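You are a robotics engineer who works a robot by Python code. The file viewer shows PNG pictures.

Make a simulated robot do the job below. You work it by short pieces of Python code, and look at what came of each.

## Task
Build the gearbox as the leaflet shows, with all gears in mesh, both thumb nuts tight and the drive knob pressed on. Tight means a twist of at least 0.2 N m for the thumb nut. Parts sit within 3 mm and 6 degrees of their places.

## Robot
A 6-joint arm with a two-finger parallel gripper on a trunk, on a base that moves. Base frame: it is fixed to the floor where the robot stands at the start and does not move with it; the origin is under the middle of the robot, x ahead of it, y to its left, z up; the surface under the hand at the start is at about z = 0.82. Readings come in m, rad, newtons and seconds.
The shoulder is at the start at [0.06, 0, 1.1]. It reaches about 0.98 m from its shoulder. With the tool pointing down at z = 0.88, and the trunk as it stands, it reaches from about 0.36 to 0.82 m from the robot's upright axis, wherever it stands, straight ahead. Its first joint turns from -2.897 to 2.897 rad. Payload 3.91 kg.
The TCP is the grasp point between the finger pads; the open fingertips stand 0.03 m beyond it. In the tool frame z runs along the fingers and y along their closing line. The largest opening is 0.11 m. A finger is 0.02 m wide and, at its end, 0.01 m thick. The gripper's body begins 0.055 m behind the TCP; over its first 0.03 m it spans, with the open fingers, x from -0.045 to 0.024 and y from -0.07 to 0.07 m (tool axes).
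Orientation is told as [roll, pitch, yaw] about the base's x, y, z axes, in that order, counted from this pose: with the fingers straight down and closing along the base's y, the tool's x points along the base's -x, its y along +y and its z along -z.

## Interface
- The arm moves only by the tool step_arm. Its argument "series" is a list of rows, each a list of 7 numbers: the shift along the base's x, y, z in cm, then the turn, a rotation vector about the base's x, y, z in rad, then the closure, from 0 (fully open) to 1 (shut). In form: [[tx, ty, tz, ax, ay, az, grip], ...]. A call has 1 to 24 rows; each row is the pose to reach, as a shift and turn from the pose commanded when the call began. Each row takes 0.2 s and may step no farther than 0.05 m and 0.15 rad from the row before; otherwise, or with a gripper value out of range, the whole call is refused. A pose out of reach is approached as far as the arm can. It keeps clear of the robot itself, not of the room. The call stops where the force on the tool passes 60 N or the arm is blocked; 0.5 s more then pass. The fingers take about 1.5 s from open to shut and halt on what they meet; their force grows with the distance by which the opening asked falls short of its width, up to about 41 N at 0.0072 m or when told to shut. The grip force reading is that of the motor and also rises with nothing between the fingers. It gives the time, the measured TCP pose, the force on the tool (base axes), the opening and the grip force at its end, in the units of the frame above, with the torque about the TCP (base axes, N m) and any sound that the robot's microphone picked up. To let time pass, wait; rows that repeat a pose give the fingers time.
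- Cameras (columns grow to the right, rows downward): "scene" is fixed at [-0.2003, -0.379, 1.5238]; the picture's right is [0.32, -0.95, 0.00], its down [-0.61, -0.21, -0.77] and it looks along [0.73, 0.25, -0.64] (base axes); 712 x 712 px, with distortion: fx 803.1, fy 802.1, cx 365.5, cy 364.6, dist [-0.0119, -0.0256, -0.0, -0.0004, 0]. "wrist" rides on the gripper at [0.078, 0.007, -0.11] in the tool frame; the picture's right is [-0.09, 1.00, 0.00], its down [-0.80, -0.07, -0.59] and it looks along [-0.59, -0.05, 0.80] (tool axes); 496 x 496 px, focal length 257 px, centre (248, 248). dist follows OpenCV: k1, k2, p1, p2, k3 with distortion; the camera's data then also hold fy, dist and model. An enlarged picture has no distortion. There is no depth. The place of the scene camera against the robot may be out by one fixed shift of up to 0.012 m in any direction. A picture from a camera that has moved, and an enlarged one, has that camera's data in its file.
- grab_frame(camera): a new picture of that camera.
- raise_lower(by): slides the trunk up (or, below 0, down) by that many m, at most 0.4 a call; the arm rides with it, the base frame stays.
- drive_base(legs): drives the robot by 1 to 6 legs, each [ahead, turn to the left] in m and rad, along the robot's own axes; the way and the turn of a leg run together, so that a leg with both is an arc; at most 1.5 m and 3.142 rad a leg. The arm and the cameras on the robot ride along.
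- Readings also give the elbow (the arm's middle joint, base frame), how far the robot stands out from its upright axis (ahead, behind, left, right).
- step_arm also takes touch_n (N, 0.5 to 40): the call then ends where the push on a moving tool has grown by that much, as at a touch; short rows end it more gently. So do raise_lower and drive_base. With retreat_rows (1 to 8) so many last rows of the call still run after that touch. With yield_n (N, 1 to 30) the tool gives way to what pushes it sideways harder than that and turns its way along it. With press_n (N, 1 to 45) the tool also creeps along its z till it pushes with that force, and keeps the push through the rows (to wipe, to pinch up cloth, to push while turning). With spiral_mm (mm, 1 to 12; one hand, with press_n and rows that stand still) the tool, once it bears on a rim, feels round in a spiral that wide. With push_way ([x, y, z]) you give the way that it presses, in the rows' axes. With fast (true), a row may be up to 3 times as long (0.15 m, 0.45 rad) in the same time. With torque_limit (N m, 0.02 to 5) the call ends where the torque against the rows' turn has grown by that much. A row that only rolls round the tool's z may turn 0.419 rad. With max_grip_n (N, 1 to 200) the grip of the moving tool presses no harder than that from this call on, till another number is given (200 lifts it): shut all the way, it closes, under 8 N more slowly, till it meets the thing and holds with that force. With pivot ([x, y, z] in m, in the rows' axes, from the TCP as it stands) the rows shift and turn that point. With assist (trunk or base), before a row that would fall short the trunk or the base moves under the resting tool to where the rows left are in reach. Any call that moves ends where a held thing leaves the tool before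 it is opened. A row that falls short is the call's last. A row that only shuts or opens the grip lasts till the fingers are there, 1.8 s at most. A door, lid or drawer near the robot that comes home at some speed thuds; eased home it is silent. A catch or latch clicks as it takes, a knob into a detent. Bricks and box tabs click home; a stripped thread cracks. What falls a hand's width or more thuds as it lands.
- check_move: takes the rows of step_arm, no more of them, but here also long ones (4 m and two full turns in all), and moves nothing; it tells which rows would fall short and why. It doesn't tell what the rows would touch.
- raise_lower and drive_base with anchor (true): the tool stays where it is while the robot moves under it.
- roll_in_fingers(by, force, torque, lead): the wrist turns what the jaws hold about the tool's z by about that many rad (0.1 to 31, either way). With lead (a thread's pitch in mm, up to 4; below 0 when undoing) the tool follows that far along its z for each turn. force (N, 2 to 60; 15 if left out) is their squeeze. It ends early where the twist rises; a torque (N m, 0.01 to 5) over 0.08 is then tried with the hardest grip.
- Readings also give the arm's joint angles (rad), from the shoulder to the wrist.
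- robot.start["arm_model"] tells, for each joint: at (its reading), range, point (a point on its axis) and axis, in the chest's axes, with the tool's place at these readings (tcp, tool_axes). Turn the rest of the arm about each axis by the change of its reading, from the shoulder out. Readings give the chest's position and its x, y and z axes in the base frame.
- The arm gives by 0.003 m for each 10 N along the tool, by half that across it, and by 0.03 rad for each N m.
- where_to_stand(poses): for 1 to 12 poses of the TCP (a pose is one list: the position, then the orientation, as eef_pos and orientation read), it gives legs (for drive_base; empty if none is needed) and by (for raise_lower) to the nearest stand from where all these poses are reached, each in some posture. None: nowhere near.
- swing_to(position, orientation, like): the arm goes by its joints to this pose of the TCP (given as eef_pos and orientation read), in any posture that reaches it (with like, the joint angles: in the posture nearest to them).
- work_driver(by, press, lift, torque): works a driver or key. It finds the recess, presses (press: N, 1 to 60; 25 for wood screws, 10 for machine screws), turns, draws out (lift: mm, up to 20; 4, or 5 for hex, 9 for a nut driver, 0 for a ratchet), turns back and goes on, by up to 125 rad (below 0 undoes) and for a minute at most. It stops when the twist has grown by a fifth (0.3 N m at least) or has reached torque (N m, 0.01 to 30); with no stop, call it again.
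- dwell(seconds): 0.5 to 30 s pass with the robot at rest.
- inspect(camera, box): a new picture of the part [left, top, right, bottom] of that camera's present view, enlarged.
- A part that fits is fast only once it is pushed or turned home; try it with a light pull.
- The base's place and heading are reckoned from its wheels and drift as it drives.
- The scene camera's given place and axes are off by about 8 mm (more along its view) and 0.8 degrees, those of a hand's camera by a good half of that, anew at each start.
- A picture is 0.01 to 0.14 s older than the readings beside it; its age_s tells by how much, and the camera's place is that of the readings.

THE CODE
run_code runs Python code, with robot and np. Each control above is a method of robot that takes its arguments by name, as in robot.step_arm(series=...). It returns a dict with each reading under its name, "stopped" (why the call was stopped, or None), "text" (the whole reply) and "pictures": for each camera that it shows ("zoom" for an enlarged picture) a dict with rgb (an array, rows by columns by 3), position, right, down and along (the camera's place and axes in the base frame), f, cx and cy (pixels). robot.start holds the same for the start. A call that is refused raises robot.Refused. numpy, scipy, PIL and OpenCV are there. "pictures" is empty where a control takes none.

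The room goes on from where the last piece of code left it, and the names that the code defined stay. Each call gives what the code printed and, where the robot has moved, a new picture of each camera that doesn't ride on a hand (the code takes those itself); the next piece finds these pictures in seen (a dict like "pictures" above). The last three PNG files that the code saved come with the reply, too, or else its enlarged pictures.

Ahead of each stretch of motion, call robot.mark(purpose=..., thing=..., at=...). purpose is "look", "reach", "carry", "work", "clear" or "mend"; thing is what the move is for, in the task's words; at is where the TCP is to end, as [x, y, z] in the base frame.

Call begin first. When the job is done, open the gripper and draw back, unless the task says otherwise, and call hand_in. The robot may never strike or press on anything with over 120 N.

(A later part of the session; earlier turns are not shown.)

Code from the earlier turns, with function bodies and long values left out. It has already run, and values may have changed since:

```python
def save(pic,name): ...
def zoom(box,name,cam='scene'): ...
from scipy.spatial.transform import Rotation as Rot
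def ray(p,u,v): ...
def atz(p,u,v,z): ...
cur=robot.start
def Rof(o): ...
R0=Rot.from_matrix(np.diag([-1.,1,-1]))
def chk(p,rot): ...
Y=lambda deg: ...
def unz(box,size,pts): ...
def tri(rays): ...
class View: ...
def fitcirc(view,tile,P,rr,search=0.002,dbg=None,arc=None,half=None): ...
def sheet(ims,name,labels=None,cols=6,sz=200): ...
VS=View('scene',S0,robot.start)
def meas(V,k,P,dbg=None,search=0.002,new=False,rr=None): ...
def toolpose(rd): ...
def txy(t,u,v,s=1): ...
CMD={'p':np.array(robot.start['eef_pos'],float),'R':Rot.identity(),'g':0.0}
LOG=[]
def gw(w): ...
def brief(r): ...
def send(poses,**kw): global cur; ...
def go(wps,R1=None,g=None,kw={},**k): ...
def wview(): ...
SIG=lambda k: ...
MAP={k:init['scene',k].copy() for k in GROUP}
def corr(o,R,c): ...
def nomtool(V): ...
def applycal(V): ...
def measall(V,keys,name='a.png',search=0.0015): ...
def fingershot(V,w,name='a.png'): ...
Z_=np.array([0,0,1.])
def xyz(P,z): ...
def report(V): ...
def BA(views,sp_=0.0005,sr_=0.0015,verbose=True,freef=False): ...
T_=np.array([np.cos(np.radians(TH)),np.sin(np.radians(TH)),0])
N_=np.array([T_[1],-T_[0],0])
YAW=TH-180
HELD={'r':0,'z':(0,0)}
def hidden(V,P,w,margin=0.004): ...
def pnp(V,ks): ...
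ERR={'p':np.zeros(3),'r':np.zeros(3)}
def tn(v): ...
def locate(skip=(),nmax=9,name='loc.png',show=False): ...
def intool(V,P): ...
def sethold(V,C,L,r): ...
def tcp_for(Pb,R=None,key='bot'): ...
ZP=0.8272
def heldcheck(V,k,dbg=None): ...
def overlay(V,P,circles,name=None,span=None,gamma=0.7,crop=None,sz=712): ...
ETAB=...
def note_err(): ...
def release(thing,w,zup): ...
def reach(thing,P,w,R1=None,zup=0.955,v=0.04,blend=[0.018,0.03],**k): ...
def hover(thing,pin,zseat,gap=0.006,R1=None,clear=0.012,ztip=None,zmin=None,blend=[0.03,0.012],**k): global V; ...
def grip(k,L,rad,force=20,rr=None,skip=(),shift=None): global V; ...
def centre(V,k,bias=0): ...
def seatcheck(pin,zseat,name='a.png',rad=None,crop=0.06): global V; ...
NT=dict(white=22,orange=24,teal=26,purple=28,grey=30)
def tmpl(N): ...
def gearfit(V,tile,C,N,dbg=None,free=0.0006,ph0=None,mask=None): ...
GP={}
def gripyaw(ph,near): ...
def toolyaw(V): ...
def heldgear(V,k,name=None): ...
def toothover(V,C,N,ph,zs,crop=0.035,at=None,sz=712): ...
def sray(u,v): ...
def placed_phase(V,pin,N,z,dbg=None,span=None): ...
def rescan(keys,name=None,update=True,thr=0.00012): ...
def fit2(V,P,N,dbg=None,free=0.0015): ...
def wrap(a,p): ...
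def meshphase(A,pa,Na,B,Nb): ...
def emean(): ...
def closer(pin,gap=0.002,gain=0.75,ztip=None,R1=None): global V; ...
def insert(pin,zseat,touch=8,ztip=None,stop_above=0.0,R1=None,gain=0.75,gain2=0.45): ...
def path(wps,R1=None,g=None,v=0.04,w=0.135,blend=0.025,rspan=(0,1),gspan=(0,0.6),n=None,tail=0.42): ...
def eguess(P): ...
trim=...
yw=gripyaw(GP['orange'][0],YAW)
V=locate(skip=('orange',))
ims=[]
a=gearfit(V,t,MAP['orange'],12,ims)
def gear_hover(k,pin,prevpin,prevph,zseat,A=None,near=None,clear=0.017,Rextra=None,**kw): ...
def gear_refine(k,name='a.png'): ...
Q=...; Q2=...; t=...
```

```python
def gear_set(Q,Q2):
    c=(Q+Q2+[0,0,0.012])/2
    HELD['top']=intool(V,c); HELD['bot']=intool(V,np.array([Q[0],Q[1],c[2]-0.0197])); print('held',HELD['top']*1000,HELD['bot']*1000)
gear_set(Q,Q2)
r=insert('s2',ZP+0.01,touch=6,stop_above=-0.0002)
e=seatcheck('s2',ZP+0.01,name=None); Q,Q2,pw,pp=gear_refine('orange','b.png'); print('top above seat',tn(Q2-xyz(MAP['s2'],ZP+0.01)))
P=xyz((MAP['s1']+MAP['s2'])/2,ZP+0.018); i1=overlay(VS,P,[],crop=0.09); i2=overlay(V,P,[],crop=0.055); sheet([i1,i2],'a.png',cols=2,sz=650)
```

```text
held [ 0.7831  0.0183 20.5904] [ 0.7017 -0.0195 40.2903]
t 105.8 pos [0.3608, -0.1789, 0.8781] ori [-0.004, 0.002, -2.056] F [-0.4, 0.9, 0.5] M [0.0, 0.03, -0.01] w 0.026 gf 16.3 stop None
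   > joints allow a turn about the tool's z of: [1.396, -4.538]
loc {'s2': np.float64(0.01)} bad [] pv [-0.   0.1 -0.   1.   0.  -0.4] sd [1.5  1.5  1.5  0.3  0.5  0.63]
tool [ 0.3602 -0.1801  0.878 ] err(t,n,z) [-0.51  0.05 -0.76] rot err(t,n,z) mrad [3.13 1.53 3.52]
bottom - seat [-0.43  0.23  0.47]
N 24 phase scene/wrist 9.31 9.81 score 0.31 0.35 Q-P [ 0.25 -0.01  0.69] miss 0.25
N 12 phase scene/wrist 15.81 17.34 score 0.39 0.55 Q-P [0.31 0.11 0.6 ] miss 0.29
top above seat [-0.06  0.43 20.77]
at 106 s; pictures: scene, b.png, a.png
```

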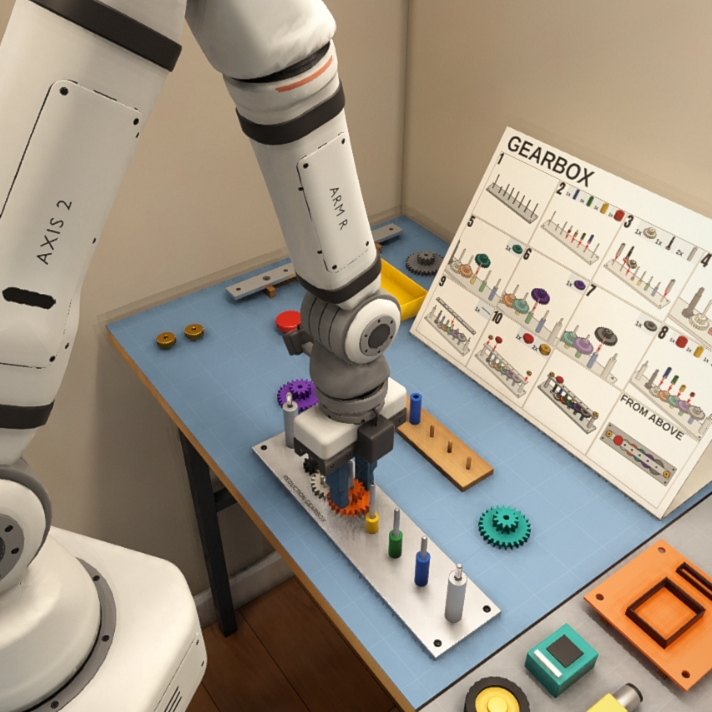

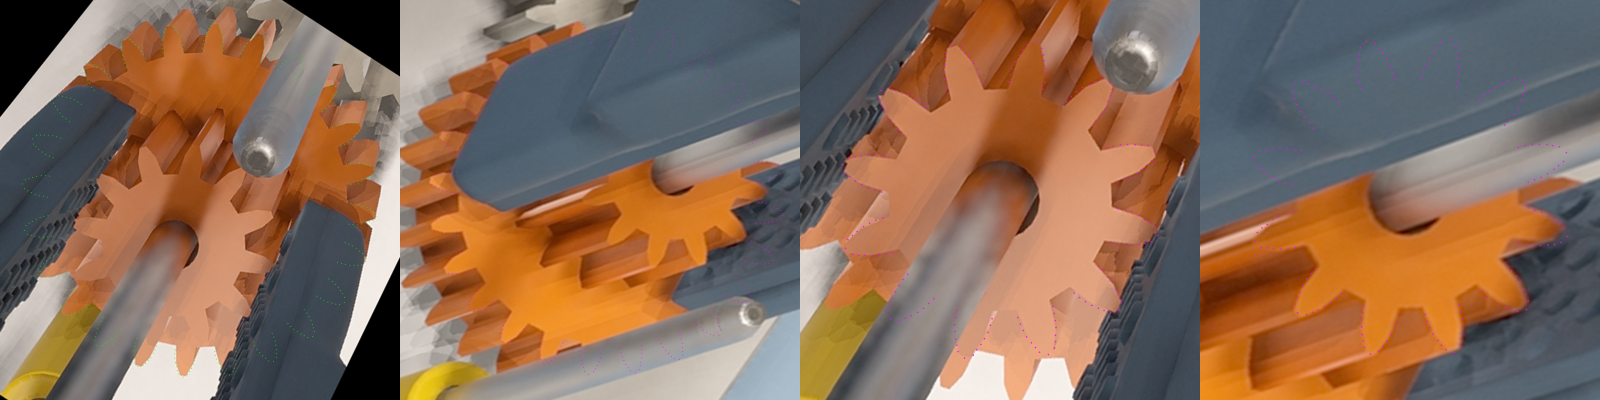

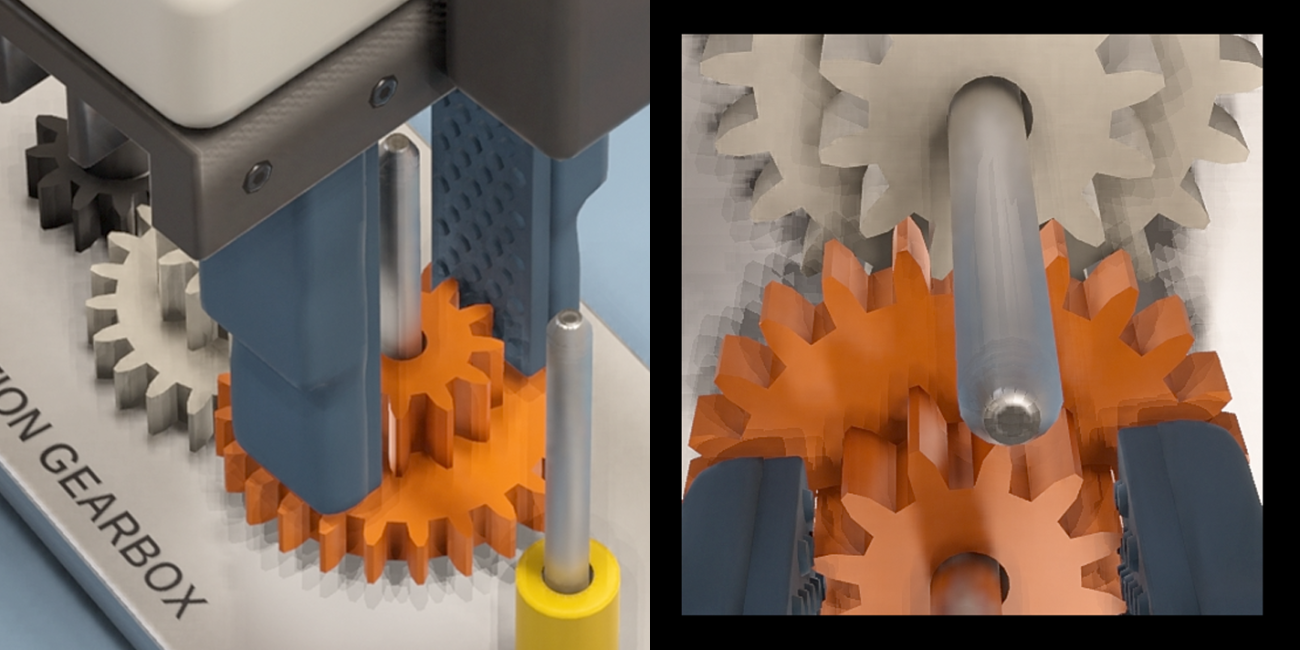

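```python
yw=gripyaw(GP['teal'][0],YAW); print(yw)
release('orange gear',0.035,0.95)
r=reach('teal gear',xyz(MAP['teal'],0.8604),0.040,Y(yw),zup=0.95,gspan=(0.2,0.6),rspan=(0.25,0.75),blend=[0.016,0.04],v=0.045)
V=locate(skip=('teal',)); note_err(); save(V.pic,'w.png')
print('teal in tool',intool(V,MAP['teal'])*1000)
ims=[]; t=V.shot(MAP['teal'],span=0.06); a=gearfit(V,t,MAP['teal'],12,ims); print(a[0],tn(a[1]-MAP['teal']),a[2:])
PH,A=placed_phase(VS,'s2',12,ZP+0.0298,ims); placed_phase(VS,'s2',24,ZP+0.0178,ims); sheet(ims,'a.png',cols=3,sz=400)
```

```text
-136.2757222652583
t 106.6 pos [0.3609, -0.179, 0.8779] ori [-0.004, 0.002, -2.056] F [0.2, 0.0, 0.1] M [0.0, 0.02, 0.0] w 0.0349 gf 0.1 stop None
   > mean force: [-0.01, 0.27, -0.25]
   > joints allow a turn about the tool's z of: [1.396, -4.538]
t 109.3 pos [0.3895, -0.3425, 0.8617] ori [-0.002, -0.001, -2.38] F [0.1, -0.4, -0.5] M [0.04, 0.01, 0.0] w 0.04 gf 0.1 stop None
   > joints allow a turn about the tool's z of: [1.396, -4.538]
no features
tool [ 0.3885 -0.3414  0.8608] err(t,n,z) [ 0.5  -1.28 -0.74] rot err(t,n,z) mrad [ 0.16  1.03 -0.54]
teal in tool [-0.2898  0.901  21.7695]
28.6958887398686 [ 0.61 -1.07  0.  ] (np.float64(0.5609191452012755), np.float64(0.13531909254507557))
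s2 12 phase 17.21 off [-0.12  0.25  0.  ] [0.64 0.19]
s2 24 phase 9.66 off [0.11 0.33 0.  ] [0.6  0.19]
at 109 s; pictures: scene, w.png, a.png
```

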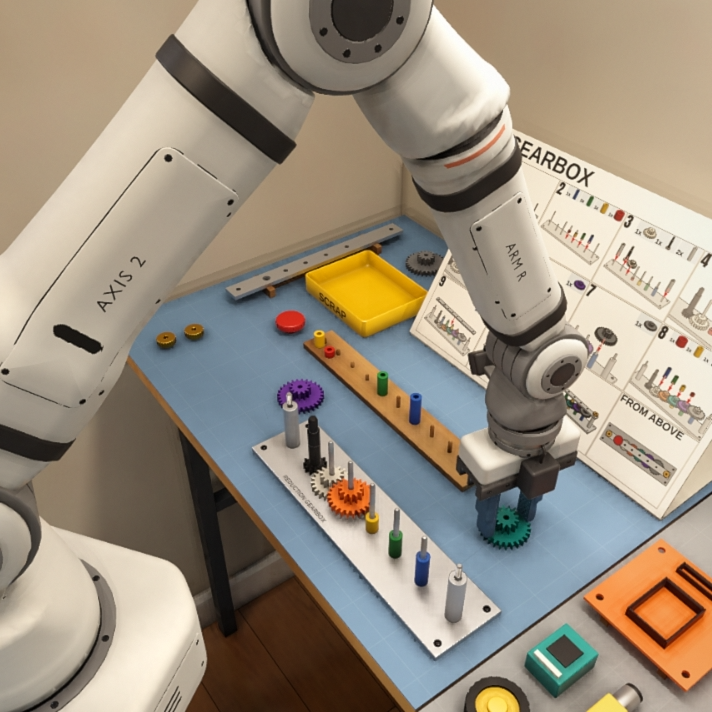

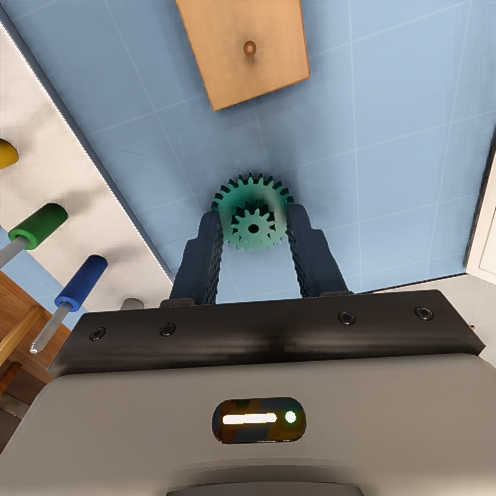

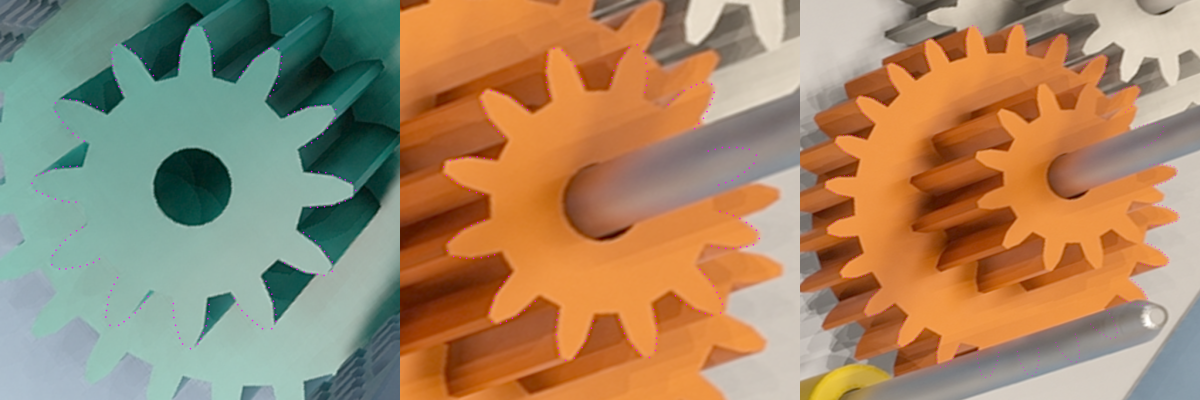

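```python
ETAB.pop()
t,d=grip('teal',0.0197,0.029)
heldgear(V,'teal')
if 0.024<cur['width']<0.029 and abs(HELD['top'][1])<0.0005:
    for kk in('top','bot'): HELD[kk]=HELD[kk]+[0.0005,0,-0.0008]
    B=gear_hover('teal','s3','s2',PH,ZP+0.02,A,clear=0.018)
    t,d=heldcheck(V,'teal'); Q,Q2,pw,pp=gear_refine('teal'); save(V.pic,'w.png')
    ims=[]; PHw,Aw=placed_phase(V,'s2',12,ZP+0.0298,ims); print('want',meshphase(Aw,PHw,12,MAP['s3'],26))
```

```text
t 110.4 pos [0.389, -0.343, 0.8619] ori [-0.002, -0.001, -2.382] F [-0.4, -0.1, 0.4] M [0.03, 0.01, -0.03] w 0.0257 gf 18.0 stop None
   > mean force: [0.02, 0.14, -0.08]
   > joints allow a turn about the tool's z of: [1.396, -4.538]
no features
tool [ 0.3888 -0.3427  0.8621] err(t,n,z) [-0.45 -0.31  0.57] rot err(t,n,z) mrad [ 1.57  0.   -1.72]
part moved [-1.77 -0.18  0.  ] r 3.37 1.4 0.012
held top in tool [-1.2971 -0.0385 23.0791]
held pinion 28.44 [0.04 0.02 0.  ] [0.59 0.14] wheel 0.83 [ 0.04 -0.04 -0.  ] [0.44 0.13] tool yaw -136.37
want 9.338774425710405 yaw -127.86311050619199
t 112.8 pos [0.3397, -0.2085, 0.944] ori [0.001, -0.001, -2.233] F [-0.7, 0.9, 0.8] M [-0.01, -0.02, 0.02] w 0.0257 gf 18.0 stop None
   > joints allow a turn about the tool's z of: [1.396, -4.538]
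loc {'s1': np.float64(0.06), 's2': np.float64(0.06), 'kRn': np.float64(0.23)} bad [] pv [ 0.2 -0.6  0.6  0.8 -1.1  0.9] sd [1.41 1.45 1.18 0.11 0.1  0.38]
tool [ 0.34   -0.2091  0.9454] err(t,n,z) [0.68 0.07 0.11] rot err(t,n,z) mrad [-1.08  1.24 -0.39]
bottom - tip [0.68 0.63 6.27]
held moved [0.01 0.01 0.  ] r 3.35 1.41 0.012
N 26 phase scene/wrist 9.48 9.33 score 0.49 0.48 Q-P [0.58 0.12 1.11] miss 0.05
N 12 phase scene/wrist 7.28 6.94 score 0.44 0.58 Q-P [0.6  0.12 0.81] miss 0.06
s2 12 phase 17.05 off [0.02 0.2  0.  ] [0.46 0.16]
want 9.512479433728295
at 113 s; pictures: scene, a.png, w.png
```

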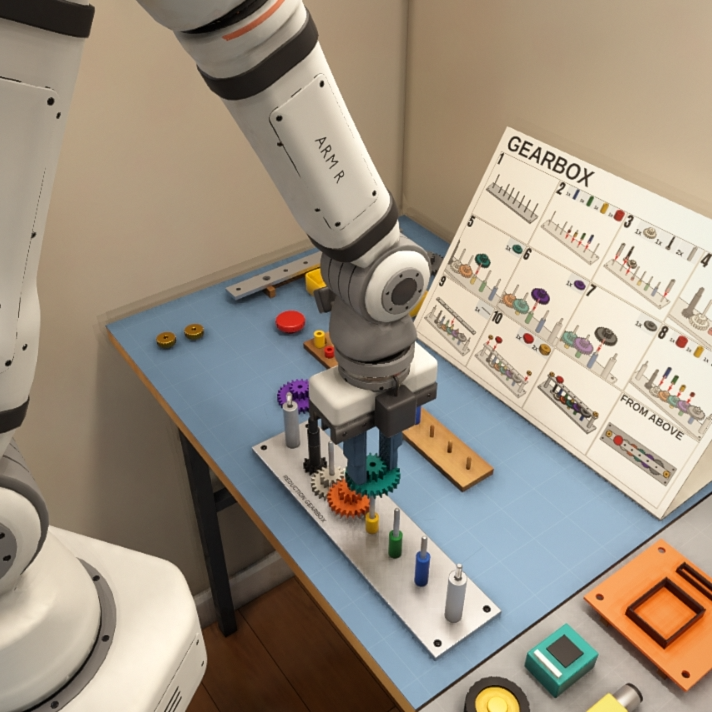

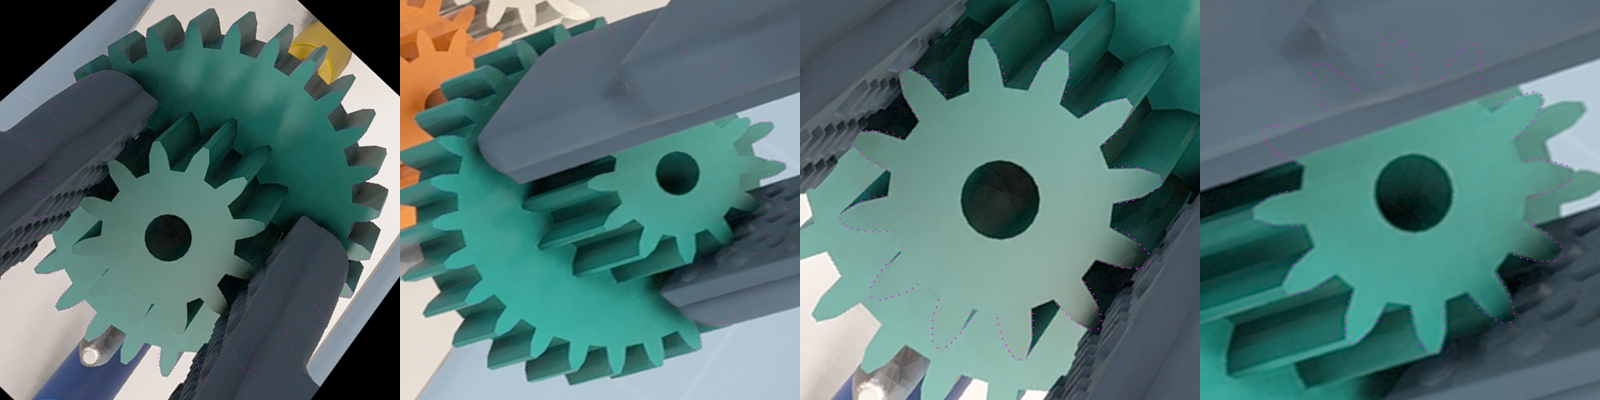

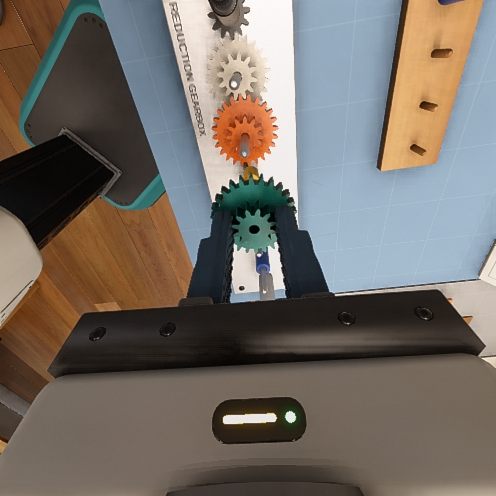

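```python
gear_set(Q,Q2)
r=insert('s3',ZP+0.02,touch=6,stop_above=-0.0003)
e=seatcheck('s3',ZP+0.02,name=None); Q,Q2,pw,pp=gear_refine('teal','b.png'); print('top above seat',tn(Q2-xyz(MAP['s3'],ZP+0.02)))
P=xyz((MAP['s2']+MAP['s3'])/2,ZP+0.028); i1=overlay(VS,P,[],crop=0.09); i2=overlay(V,P,[],crop=0.05); sheet([i1,i2],'a.png',cols=2,sz=650)
```

```text
held [-0.2009  0.0539 21.3197] [-0.2394  0.0384 41.0196]
t 116.3 pos [0.3383, -0.2099, 0.8882] ori [-0.001, -0.001, -2.233] F [0.3, -0.5, 0.1] M [0.0, 0.0, -0.03] w 0.0257 gf 17.9 stop stopped in row 14: the force on the tool changed by as much as was asked; the commanded pose now lies on the row's line, as far along as the tool got
   > joints allow a turn about the tool's z of: [1.396, -4.538]
   > stopped in row 14: the force on the tool changed by as much as was asked; the commanded pose now lies on the row's line, as far along as the tool got
loc {'s1': np.float64(0.06), 's2': np.float64(0.17), 's3': np.float64(0.05)} bad [] pv [-0.3  0.2  0.5 -0.5 -1.  -0.4] sd [1.52 1.51 1.07 0.08 0.08 0.17]
tool [ 0.3383 -0.2099  0.8882] err(t,n,z) [-0.01  0.07  0.05] rot err(t,n,z) mrad [-1.77  1.87  0.85]
bottom - seat [-0.4  -0.15  0.03]
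N 26 phase scene/wrist 9.3 9.39 score 0.39 0.41 Q-P [-0.08  0.05  0.12] miss 0.15
N 12 phase scene/wrist 7.58 7.18 score 0.39 0.52 Q-P [-0.   -0.05 -0.1 ] miss 0.09
top above seat [-0.39 -0.2  19.62]
at 116 s; pictures: scene, b.png, a.png
```

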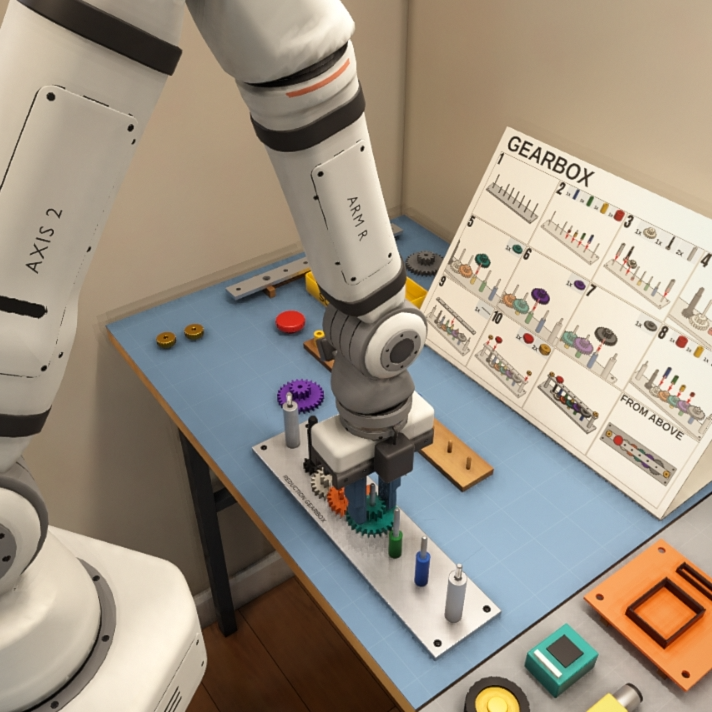

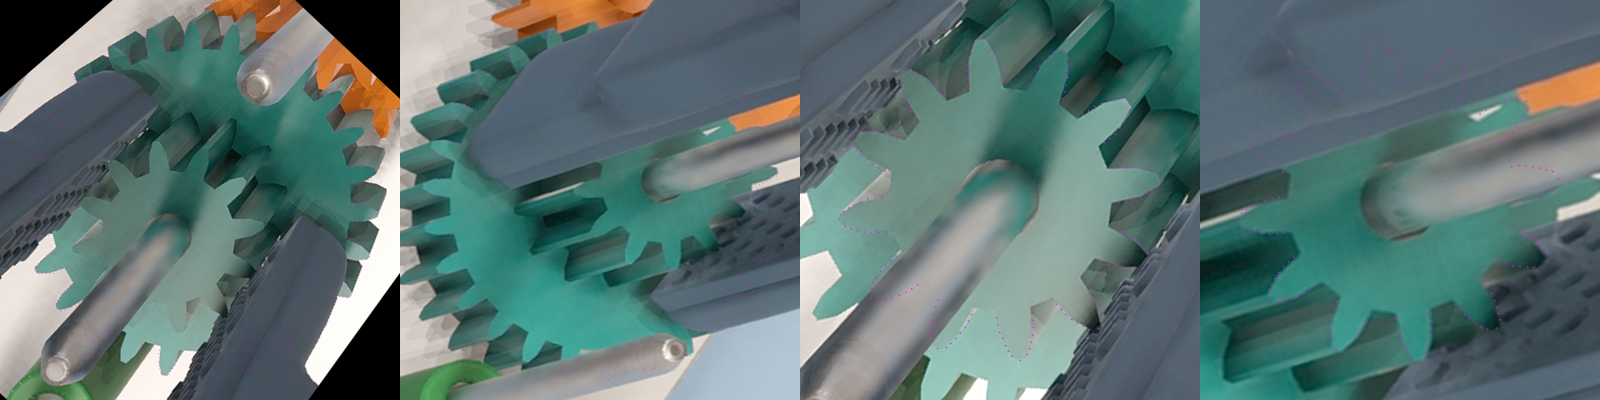

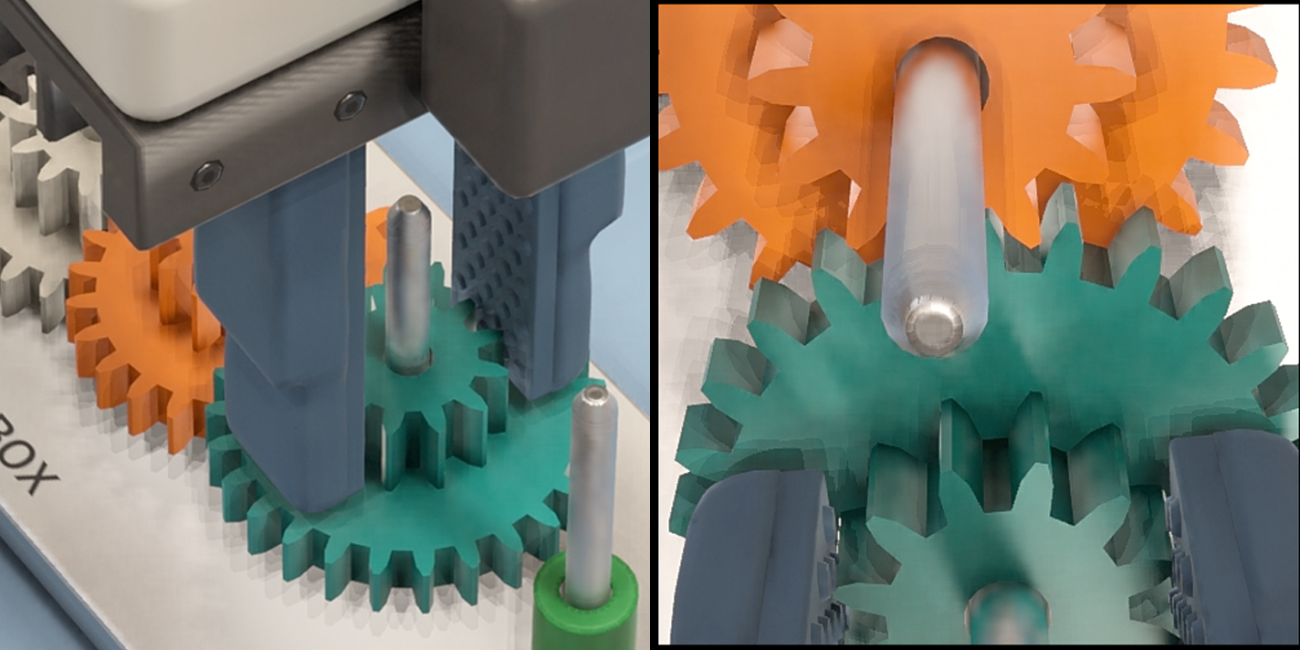

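```python
CMD['p']=xyz(CMD['p']+0.00044*N_,V.tool[0][2]+0.001); CMD['R']=Y(-127.86311)
def send(poses,**kw):
    global cur
    rows=[[*map(float,(np.array(p)-CMD['p'])*100),*map(float,(R*CMD['R'].inv()).as_rotvec()),float(g)] for p,R,g in poses]
    r=robot.step_arm(series=rows,**kw); cur=r
    p0=CMD['p'].copy()
    CMD['p'],CMD['R'],CMD['g']=np.array(poses[-1][0],float),poses[-1][1],poses[-1][2]
    import re
    m=re.search(r'stopped in row (\d+)',r['stopped'] or '')
    if m and "on the row's line" in r['stopped'] and 'torque_limit' not in kw and not kw.get('press_n'):
        i=int(m.group(1))-1; a=p0 if i==0 else np.array(poses[i-1][0]); b=np.array(poses[i][0]); e=np.array(r['eef_pos'])+[0.0003,0,0.0007]
        s=((e-a)@(b-a))/max((b-a)@(b-a),1e-12); 
        CMD['p']=a+(b-a)*np.clip(s,-1.5,1); CMD['R']=poses[i][1]; CMD['g']=poses[i][2]
        if abs((b-a)[2])>2*np.linalg.norm((b-a)[:2]): CMD['p'][2]=e[2]
    elif r['stopped'] or kw.get('press_n') or kw.get('yield_n'):
        CMD['p']=np.array(r['eef_pos'],float)+[0.0003,0,0.0007]; CMD['R']=Rof(r['orientation'])
    LOG.append((dict(CMD),{k:v for k,v in r.items() if k!='pictures'}))
    brief(r); return r
yw=gripyaw(GP['purple'][0],YAW); print(yw)
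release('teal gear',0.035,0.955)
r=reach('purple gear',xyz(MAP['purple'],0.8604),0.040,Y(yw),zup=0.955,gspan=(0.2,0.6),rspan=(0.25,0.75),blend=[0.016,0.035],v=0.045)
V=locate(skip=('purple',)); note_err(); save(V.pic,'w.png')
print('purple in tool',intool(V,MAP['purple'])*1000)
ims=[]; t=V.shot(MAP['purple'],span=0.06); a=gearfit(V,t,MAP['purple'],12,ims); print(a[0],tn(a[1]-MAP['purple']),a[2:])
PH,A=placed_phase(VS,'s3',12,ZP+0.0398,ims); placed_phase(VS,'s3',26,ZP+0.0278,ims); sheet(ims,'a.png',cols=3,sz=400)
```

```text
-119.2323592010992
t 117.1 pos [0.3383, -0.2099, 0.8879] ori [-0.001, -0.001, -2.233] F [0.4, -0.3, 0.3] M [0.02, 0.0, -0.01] w 0.0348 gf 0.0 stop None
   > mean force: [-0.03, 0.07, 0.06]
   > joints allow a turn about the tool's z of: [1.396, -4.538]
t 120.2 pos [0.513, -0.0568, 0.8613] ori [0.001, 0.001, -2.085] F [0.6, 1.0, -0.9] M [0.0, 0.02, 0.03] w 0.0399 gf 0.1 stop None
   > joints allow a turn about the tool's z of: [1.047, -4.887]
loc {'y1': np.float64(0.04), 'r1': np.float64(0.01)} bad [] pv [ 0.  -0.1  0.1  1.1  0.5  0.3] sd [1.49 1.49 1.47 0.23 0.34 0.57]
tool [ 0.5132 -0.0581  0.8609] err(t,n,z) [-0.29 -0.19 -0.58] rot err(t,n,z) mrad [-4.04  2.4  -2.55]
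purple in tool [ 0.3579 -0.296  21.8574]
15.817376355844333 [0.25 0.34 0.  ] (np.float64(0.528777347531447), np.float64(0.13810093199890583))
s3 12 phase 7.05 off [-0.54 -0.18  0.  ] [0.59 0.17]
s3 26 phase 9.34 off [-0.39 -0.08  0.  ] [0.65 0.19]
at 120 s; pictures: scene, w.png, a.png
```

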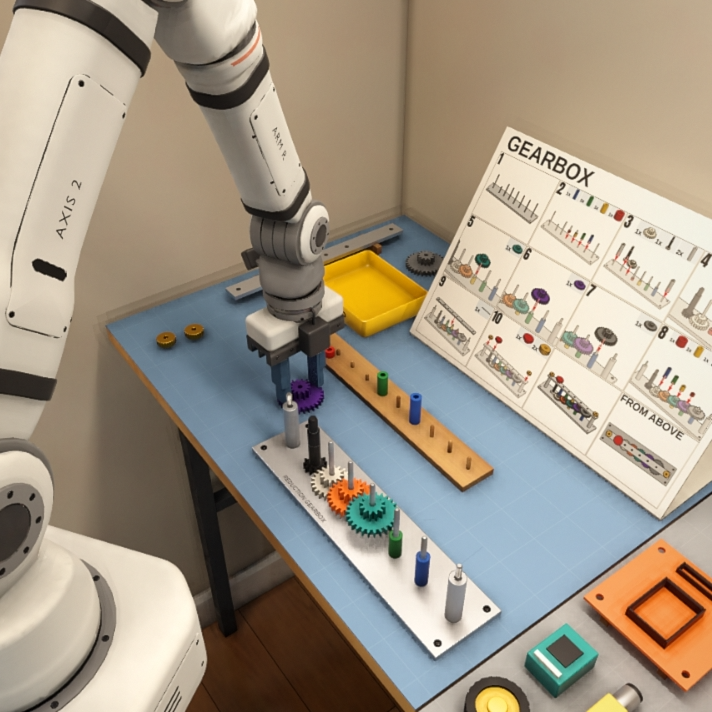

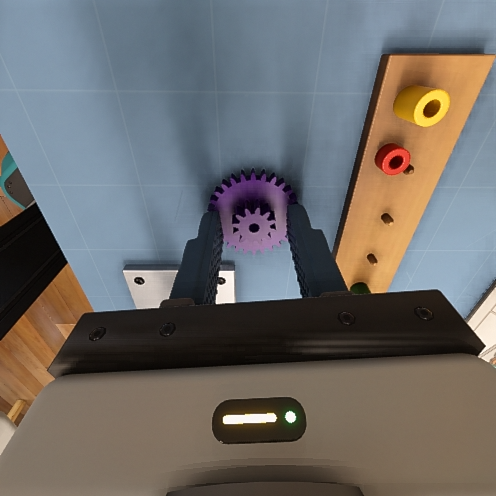

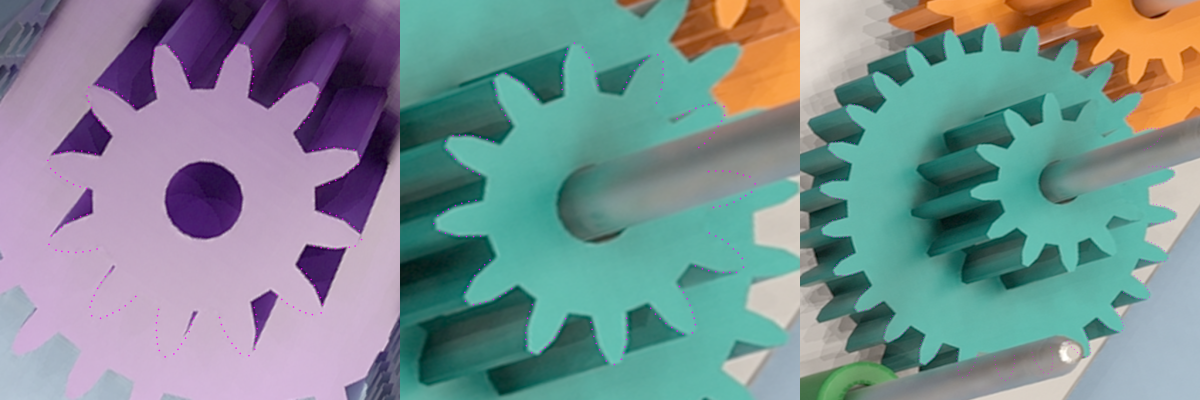

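```python
t,d=grip('purple',0.0197,0.031)
heldgear(V,'purple')
if 0.024<cur['width']<0.029 and abs(HELD['top'][1])<0.0005:
    for kk in('top','bot'): HELD[kk]=HELD[kk]+[0.0005,0,-0.0008]
    B=gear_hover('purple','s4','s3',PH,ZP+0.03,A,clear=0.019)
    t,d=heldcheck(V,'purple'); Q,Q2,pw,pp=gear_refine('purple'); save(V.pic,'w.png')
    ims=[]; PHw,Aw=placed_phase(V,'s3',12,ZP+0.0398,ims); print('want',meshphase(Aw,PHw,12,MAP['s4'],28))
```

```text
t 121.3 pos [0.513, -0.057, 0.8615] ori [0.002, 0.001, -2.085] F [0.1, 0.3, 1.0] M [-0.01, 0.01, -0.04] w 0.0255 gf 16.9 stop None
   > mean force: [-0.09, -0.11, 0.56]
   > joints allow a turn about the tool's z of: [1.047, -4.887]
loc {'y1': np.float64(0.02), 'r1': np.float64(0.0)} bad [] pv [ 0.  -0.1  0.1  1.2  0.5  0.1] sd [1.49 1.49 1.47 0.23 0.34 0.57]
tool [ 0.5134 -0.0582  0.8611] err(t,n,z) [-0.3  -0.04 -0.41] rot err(t,n,z) mrad [-4.31  2.21 -2.56]
part moved [-0.01  0.49  0.  ] r 3.32 1.39 0.015
held top in tool [ 0.3306  0.0377 22.0268]
held pinion 15.55 [ 0.08 -0.01  0.  ] [0.58 0.14] wheel 4.98 [-0.13  0.04 -0.  ] [0.52 0.15] tool yaw -119.38
want 4.927049976582602 yaw -119.43197561670246
t 124.5 pos [0.3144, -0.242, 0.9439] ori [-0.001, -0.002, -2.084] F [-0.2, -0.2, -0.7] M [0.02, 0.01, -0.01] w 0.0255 gf 16.3 stop None
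   > joints allow a turn about the tool's z of: [1.571, -4.363]
loc {'s2': np.float64(0.02), 's3': np.float64(0.02)} bad [] pv [-0.1 -0.2 -0.   2.  -0.8  0.4] sd [1.5  1.5  1.34 0.11 0.11 0.37]
tool [ 0.3149 -0.2433  0.9431] err(t,n,z) [-0.05 -0.54 -1.09] rot err(t,n,z) mrad [-1.51 -1.11  3.85]
bottom - tip [-0.26 -0.24  4.98]
held moved [0.   0.02 0.  ] r 3.3 1.5 0.013
N 28 phase scene/wrist 5.06 5.17 score 0.53 0.48 Q-P [-0.74  0.02 -0.96] miss 0.07
N 12 phase scene/wrist 16.02 16.06 score 0.41 0.58 Q-P [-0.71 -0.   -1.23] miss 0.1
s3 12 phase 7.14 off [-0.37 -0.08  0.  ] [0.55 0.15]
want 4.673268410014934
at 125 s; pictures: scene, a.png, w.png
```

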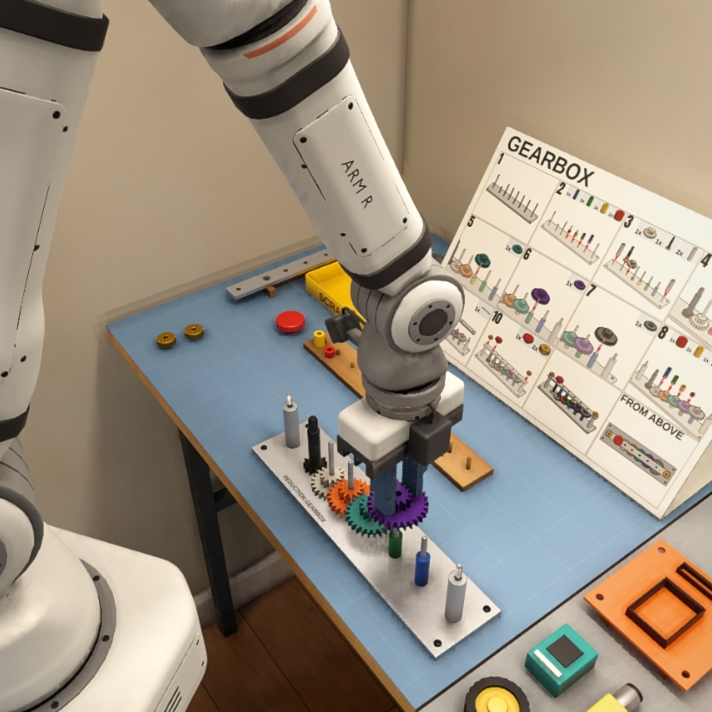

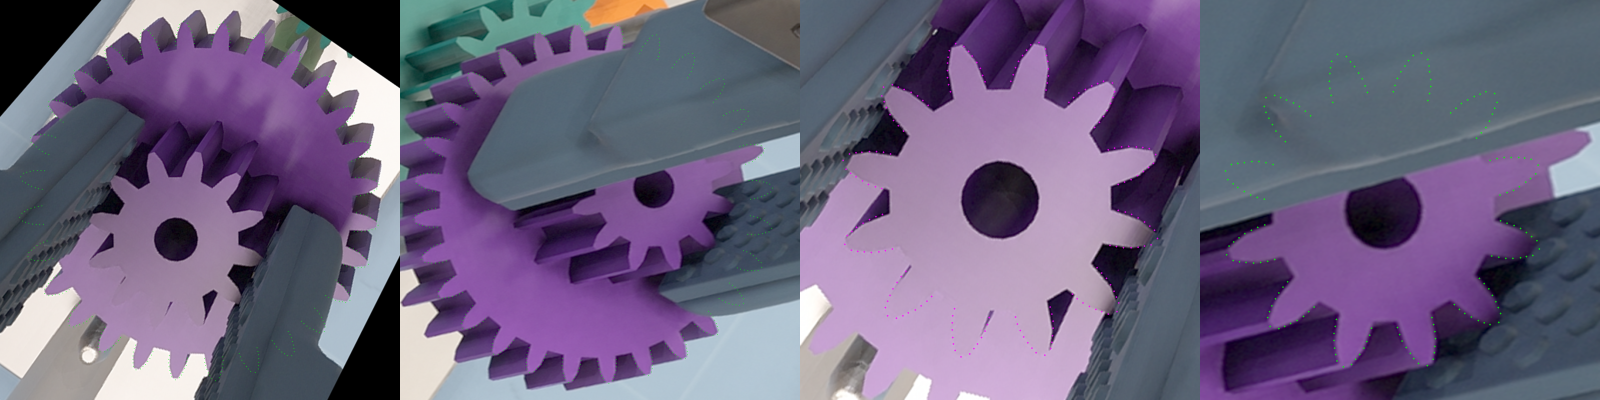

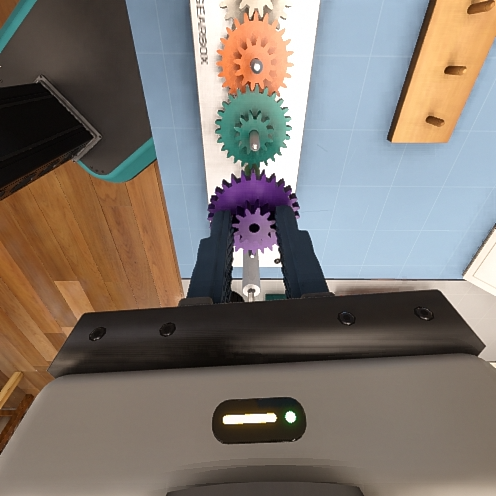

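```python
gear_set(Q,Q2)
r=insert('s4',ZP+0.03,touch=6,stop_above=0.0,R1=Y(-0.3)*CMD['R'])
e=seatcheck('s4',ZP+0.03,name=None); Q,Q2,pw,pp=gear_refine('purple','b.png'); print('top above seat',tn(Q2-xyz(MAP['s4'],ZP+0.03)))
P=xyz((MAP['s3']+MAP['s4'])/2,ZP+0.038); i1=overlay(VS,P,[],crop=0.09); i2=overlay(V,P,[],crop=0.05); sheet([i1,i2],'a.png',cols=2,sz=650)
zoom([365,195,484,314],'c.png');
```

```text
held [ 0.109  -0.0291 22.3219] [ 0.1146 -0.0442 42.022 ]
t 127.1 pos [0.3152, -0.2422, 0.8999] ori [-0.002, -0.001, -2.092] F [-0.5, 0.2, -0.1] M [0.0, 0.0, -0.01] w 0.0255 gf 17.6 stop None
   > joints allow a turn about the tool's z of: [1.571, -4.363]
loc {'s2': np.float64(0.05), 's3': np.float64(0.21), 's4': np.float64(0.06)} bad [] pv [-0.4  0.3  0.3  0.  -1.   0.3] sd [1.53 1.51 1.03 0.06 0.08 0.18]
tool [ 0.3158 -0.2429  0.8993] err(t,n,z) [-0.02 -0.14 -1.03] rot err(t,n,z) mrad [-1.28 -1.29 -0.88]
bottom - seat [-0.04  0.32  0.05]
N 28 phase scene/wrist 4.6 4.5 score 0.49 0.48 Q-P [0.21 0.05 0.61] miss 0.18
N 12 phase scene/wrist 14.37 15.36 score 0.39 0.59 Q-P [0.28 0.2  0.43] miss 0.33
top above seat [ 0.26  0.51 20.18]
at 127 s; pictures: scene, b.png, a.png, c.png
```

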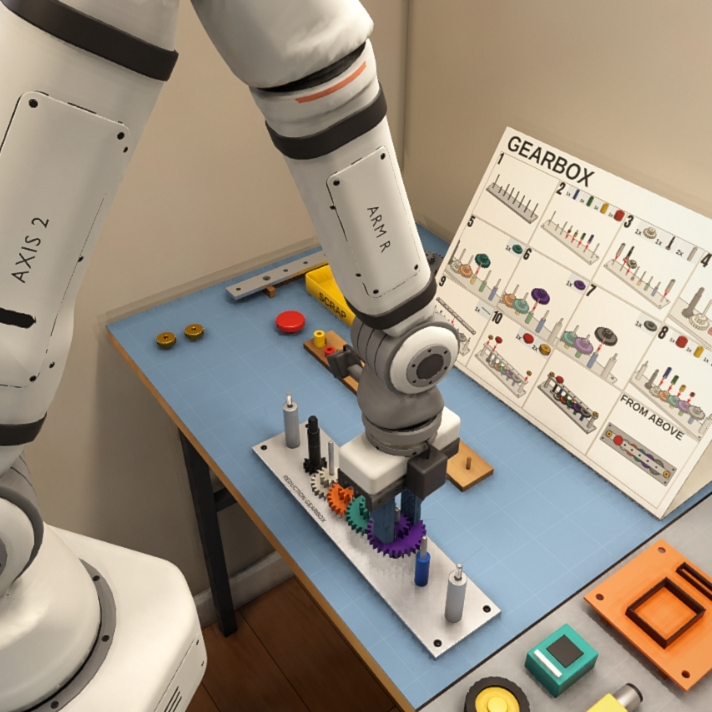

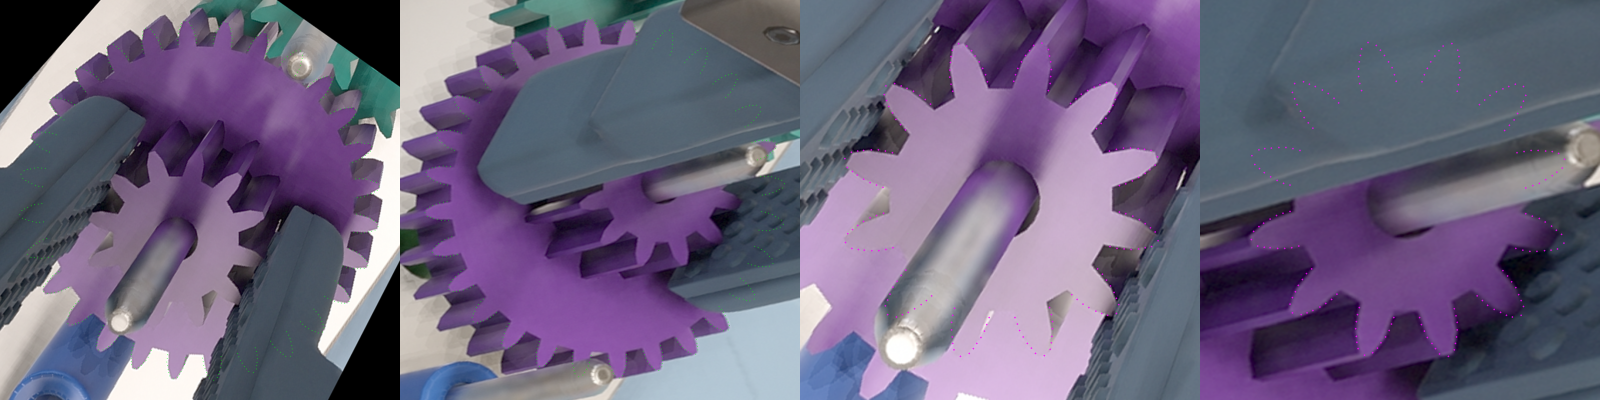

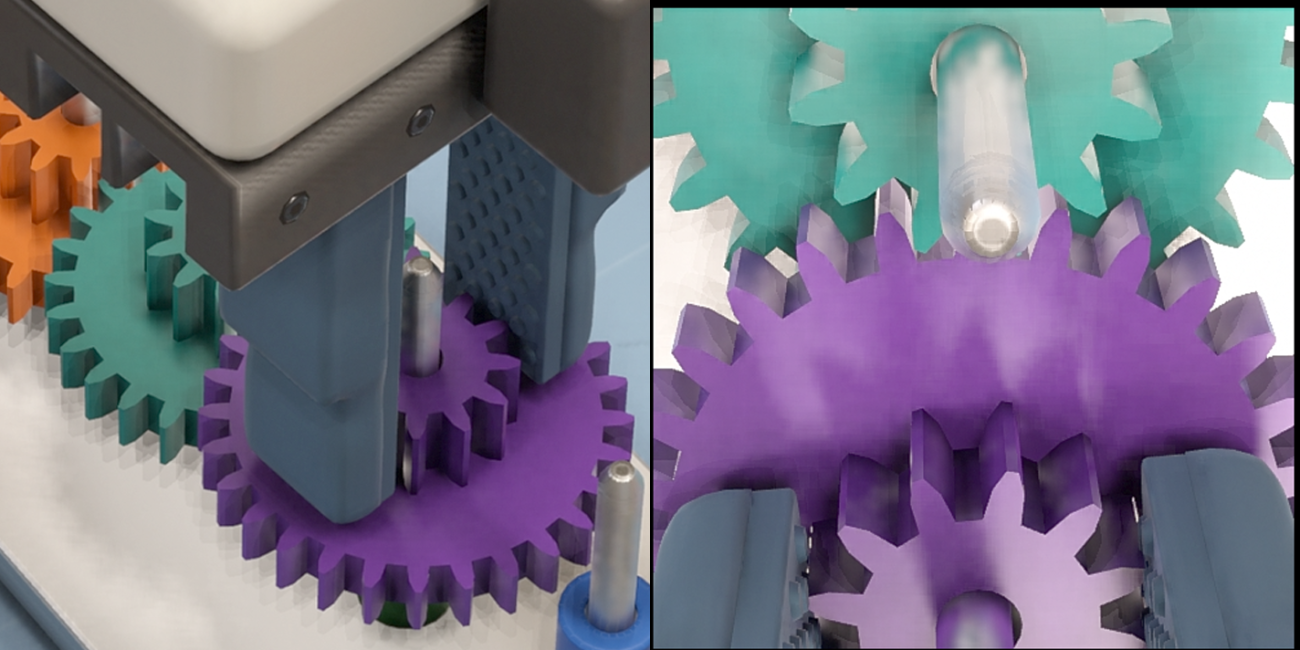

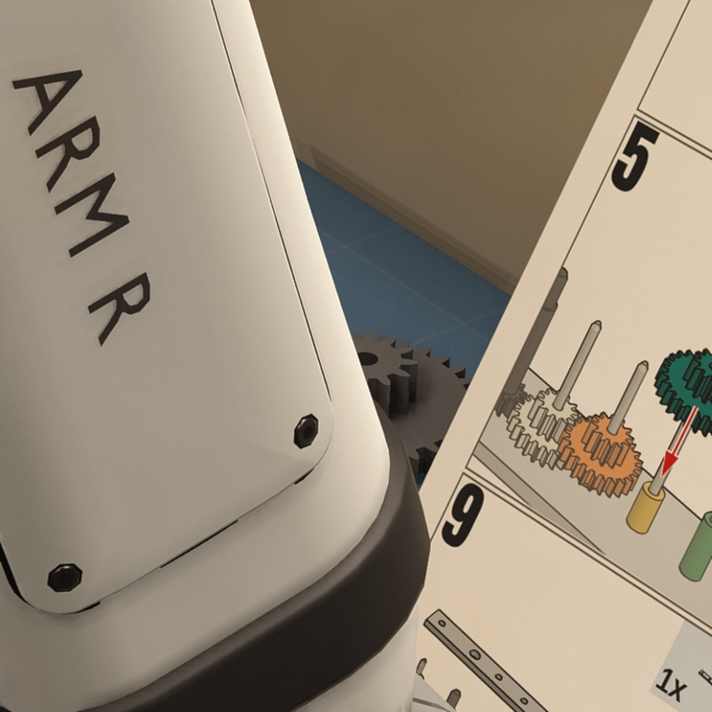

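```python
def leafdist(P):
    n,t,z=P@N_,P@T_,P[...,2]
    a=np.clip(((0.652+(z-0.82)*0.55)-n)/np.hypot(1,0.55),0,None); b=np.clip(t-0.278,0,None); c=np.clip(z-1.086,0,None)
    return np.sqrt(np.maximum(a,c)**2+b**2)
gx,gy,gz=np.meshgrid([-0.045,0.03],np.linspace(-0.078,0.078,7),[-0.125,-0.09,-0.055]); BODY=np.c_[gx.ravel(),gy.ravel(),gz.ravel()]
SPH=[([0.088,0.007,-0.125],0.035),([0,0,-0.15],0.05),([0,0,-0.205],0.07),([0,0,0.01],0.04),([0,0,-0.03],0.045)]
def clearance(ps):
    out=[]
    for p,R,g in ps:
        Rt=(R*R0).as_matrix(); B=p+BODY@Rt.T; d=leafdist(B).min(); wall=min((0.55-B@T_).min(),(0.86-B@N_).min())
        for c,r_ in SPH:
            C=p+Rt@np.array(c); d=min(d,leafdist(C)-r_); wall=min(wall,0.55-C@T_-r_,0.86-C@N_-r_)
        W=p+Rt@np.array([0,0,-0.205]); u=np.array([0.06,0,1.1])-W; u/=np.linalg.norm(u)
        d=min(d,(leafdist(W+np.linspace(0,0.3,10)[:,None]*u)-0.06).min()); out.append((d,wall))
    return np.round(np.min(out,0),3)
def nt(n,t,z): return n*N_+t*T_+z*Z_
def rowsof(ps): return [[*map(float,(np.array(p)-CMD['p'])*100),*map(float,(R*CMD['R'].inv()).as_rotvec()),float(g)] for p,R,g in ps]
LEAN=18; ywg=gripyaw(GP['grey'][0],-30); print(ywg)
Rg=Y(ywg)*Rot.from_euler('y',-LEAN,degrees=True); Rtg=(Rg*R0).as_matrix(); print(Rtg[:,2],Rtg[:,0])
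tipc=xyz(MAP['grey'],0.8271+0.0050)+0.0012*np.array([np.cos(np.radians(ywg)),np.sin(np.radians(ywg)),0])
Pg=tipc-Rtg[:,2]*0.03; print(Pg,tn(Pg))
pre=Pg+[0,0,0.035]-0.012*N_
ps=path([xyz(CMD['p'],0.96),nt(0.55,0.37,0.96),xyz(pre-0.03*N_,0.93),pre],Rg,gw(0.044),v=0.045,blend=[0.018,0.1,0.03],rspan=(0.15,0.65),gspan=(0.2,0.6))
print(len(ps),clearance(ps+[(Pg,Rg,0)]))
print(robot.check_move(series=rowsof(ps[::2]+[(Pg,Rg,0.5),(Pg+0.015*N_,Rg,0.5)]))['text'])
Rs=Y(YAW)*Rot.from_euler('y',-LEAN,degrees=True); Rts=(Rs*R0).as_matrix()
print(robot.check_move(series=rowsof([(xyz(MAP['s5'],z)-Rts[:,2]*0.03,Rs,0.5) for z in (0.94,0.88)]))['text'])
```

```text
-33.58714387098535
[ 0.2574 -0.1709 -0.9511] [-0.7923  0.5261 -0.309 ]
[ 0.8577 -0.1213  0.8606] [395.14 770.83 860.63]
28 [0.038 0.046]
every row is in reach
every row is in reach
at 127 s; pictures: scene
```

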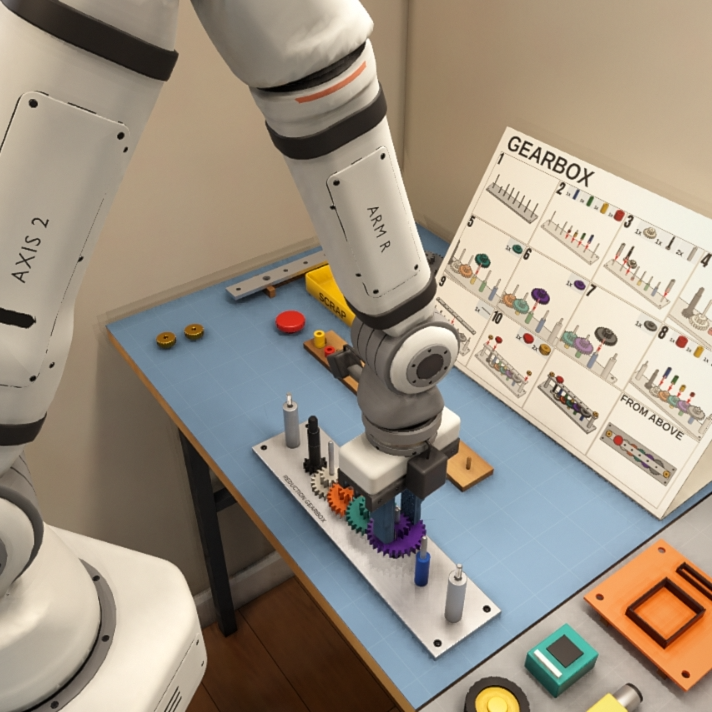

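```python
release('purple gear',0.035,0.96)
robot.mark(purpose='reach',thing='grey gear',at=list(map(float,Pg)))
ps=path([xyz(CMD['p'],0.96),nt(0.56,0.385,0.96),nt(0.67,0.395,0.95)],Rg,gw(0.044),v=0.047,blend=[0.018,0.08],rspan=(0.18,0.85),gspan=(0.2,0.6),tail=0.25)
print(len(ps),clearance(ps))
assert len(ps)<=24
r=send(ps)
V=locate(show=True); save(V.pic,'w.png')
ims=[]; t=V.shot(MAP['grey'],span=0.07); a=gearfit(V,t,MAP['grey'],12,ims,free=0.0015); print(a[0],tn(a[1]-MAP['grey']),a[2:])
PH,A=placed_phase(VS,'s4',12,ZP+0.0498,ims); placed_phase(VS,'s4',28,ZP+0.0378,ims); sheet(ims,'a.png',cols=3,sz=400)
```

```text
t 127.7 pos [0.3154, -0.2423, 0.8998] ori [-0.002, -0.001, -2.092] F [-0.3, 0.4, 0.4] M [0.0, 0.01, 0.01] w 0.0346 gf 0.1 stop None
   > mean force: [-0.2, 0.02, -0.25]
   > joints allow a turn about the tool's z of: [1.571, -4.363]
21 [0.067 0.076]
t 132.2 pos [0.7759, -0.0632, 0.9502] ori [0.006, -0.314, -0.588] F [0.1, -0.4, -0.1] M [0.02, 0.0, -0.02] w 0.0438 gf 0.0 stop None
   > joints allow a turn about the tool's z of: [2.269, -3.665]
loc {'h2': np.float64(0.04), 'h3': np.float64(0.0), 'h4': np.float64(0.05), 'grey': np.float64(0.02)} bad [] pv [-0.1 -0.   0.1  0.1  0.3 -0.2] sd [1.17 1.41 0.87 0.17 0.18 0.19]
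tool [ 0.7757 -0.0618  0.9492] err(t,n,z) [ 1.48 -0.41 -0.75] rot err(t,n,z) mrad [1.44 6.5  2.77]
11.340114481668515 [ 0.   -0.08  0.  ] (np.float64(0.6834852569919126), np.float64(0.15601860176003723))
s4 12 phase 15.08 off [-0.24  0.27  0.  ] [0.59 0.16]
s4 28 phase 4.53 off [-0.03  0.33  0.  ] [0.72 0.2 ]
at 132 s; pictures: scene, loc.png, w.png, a.png
```

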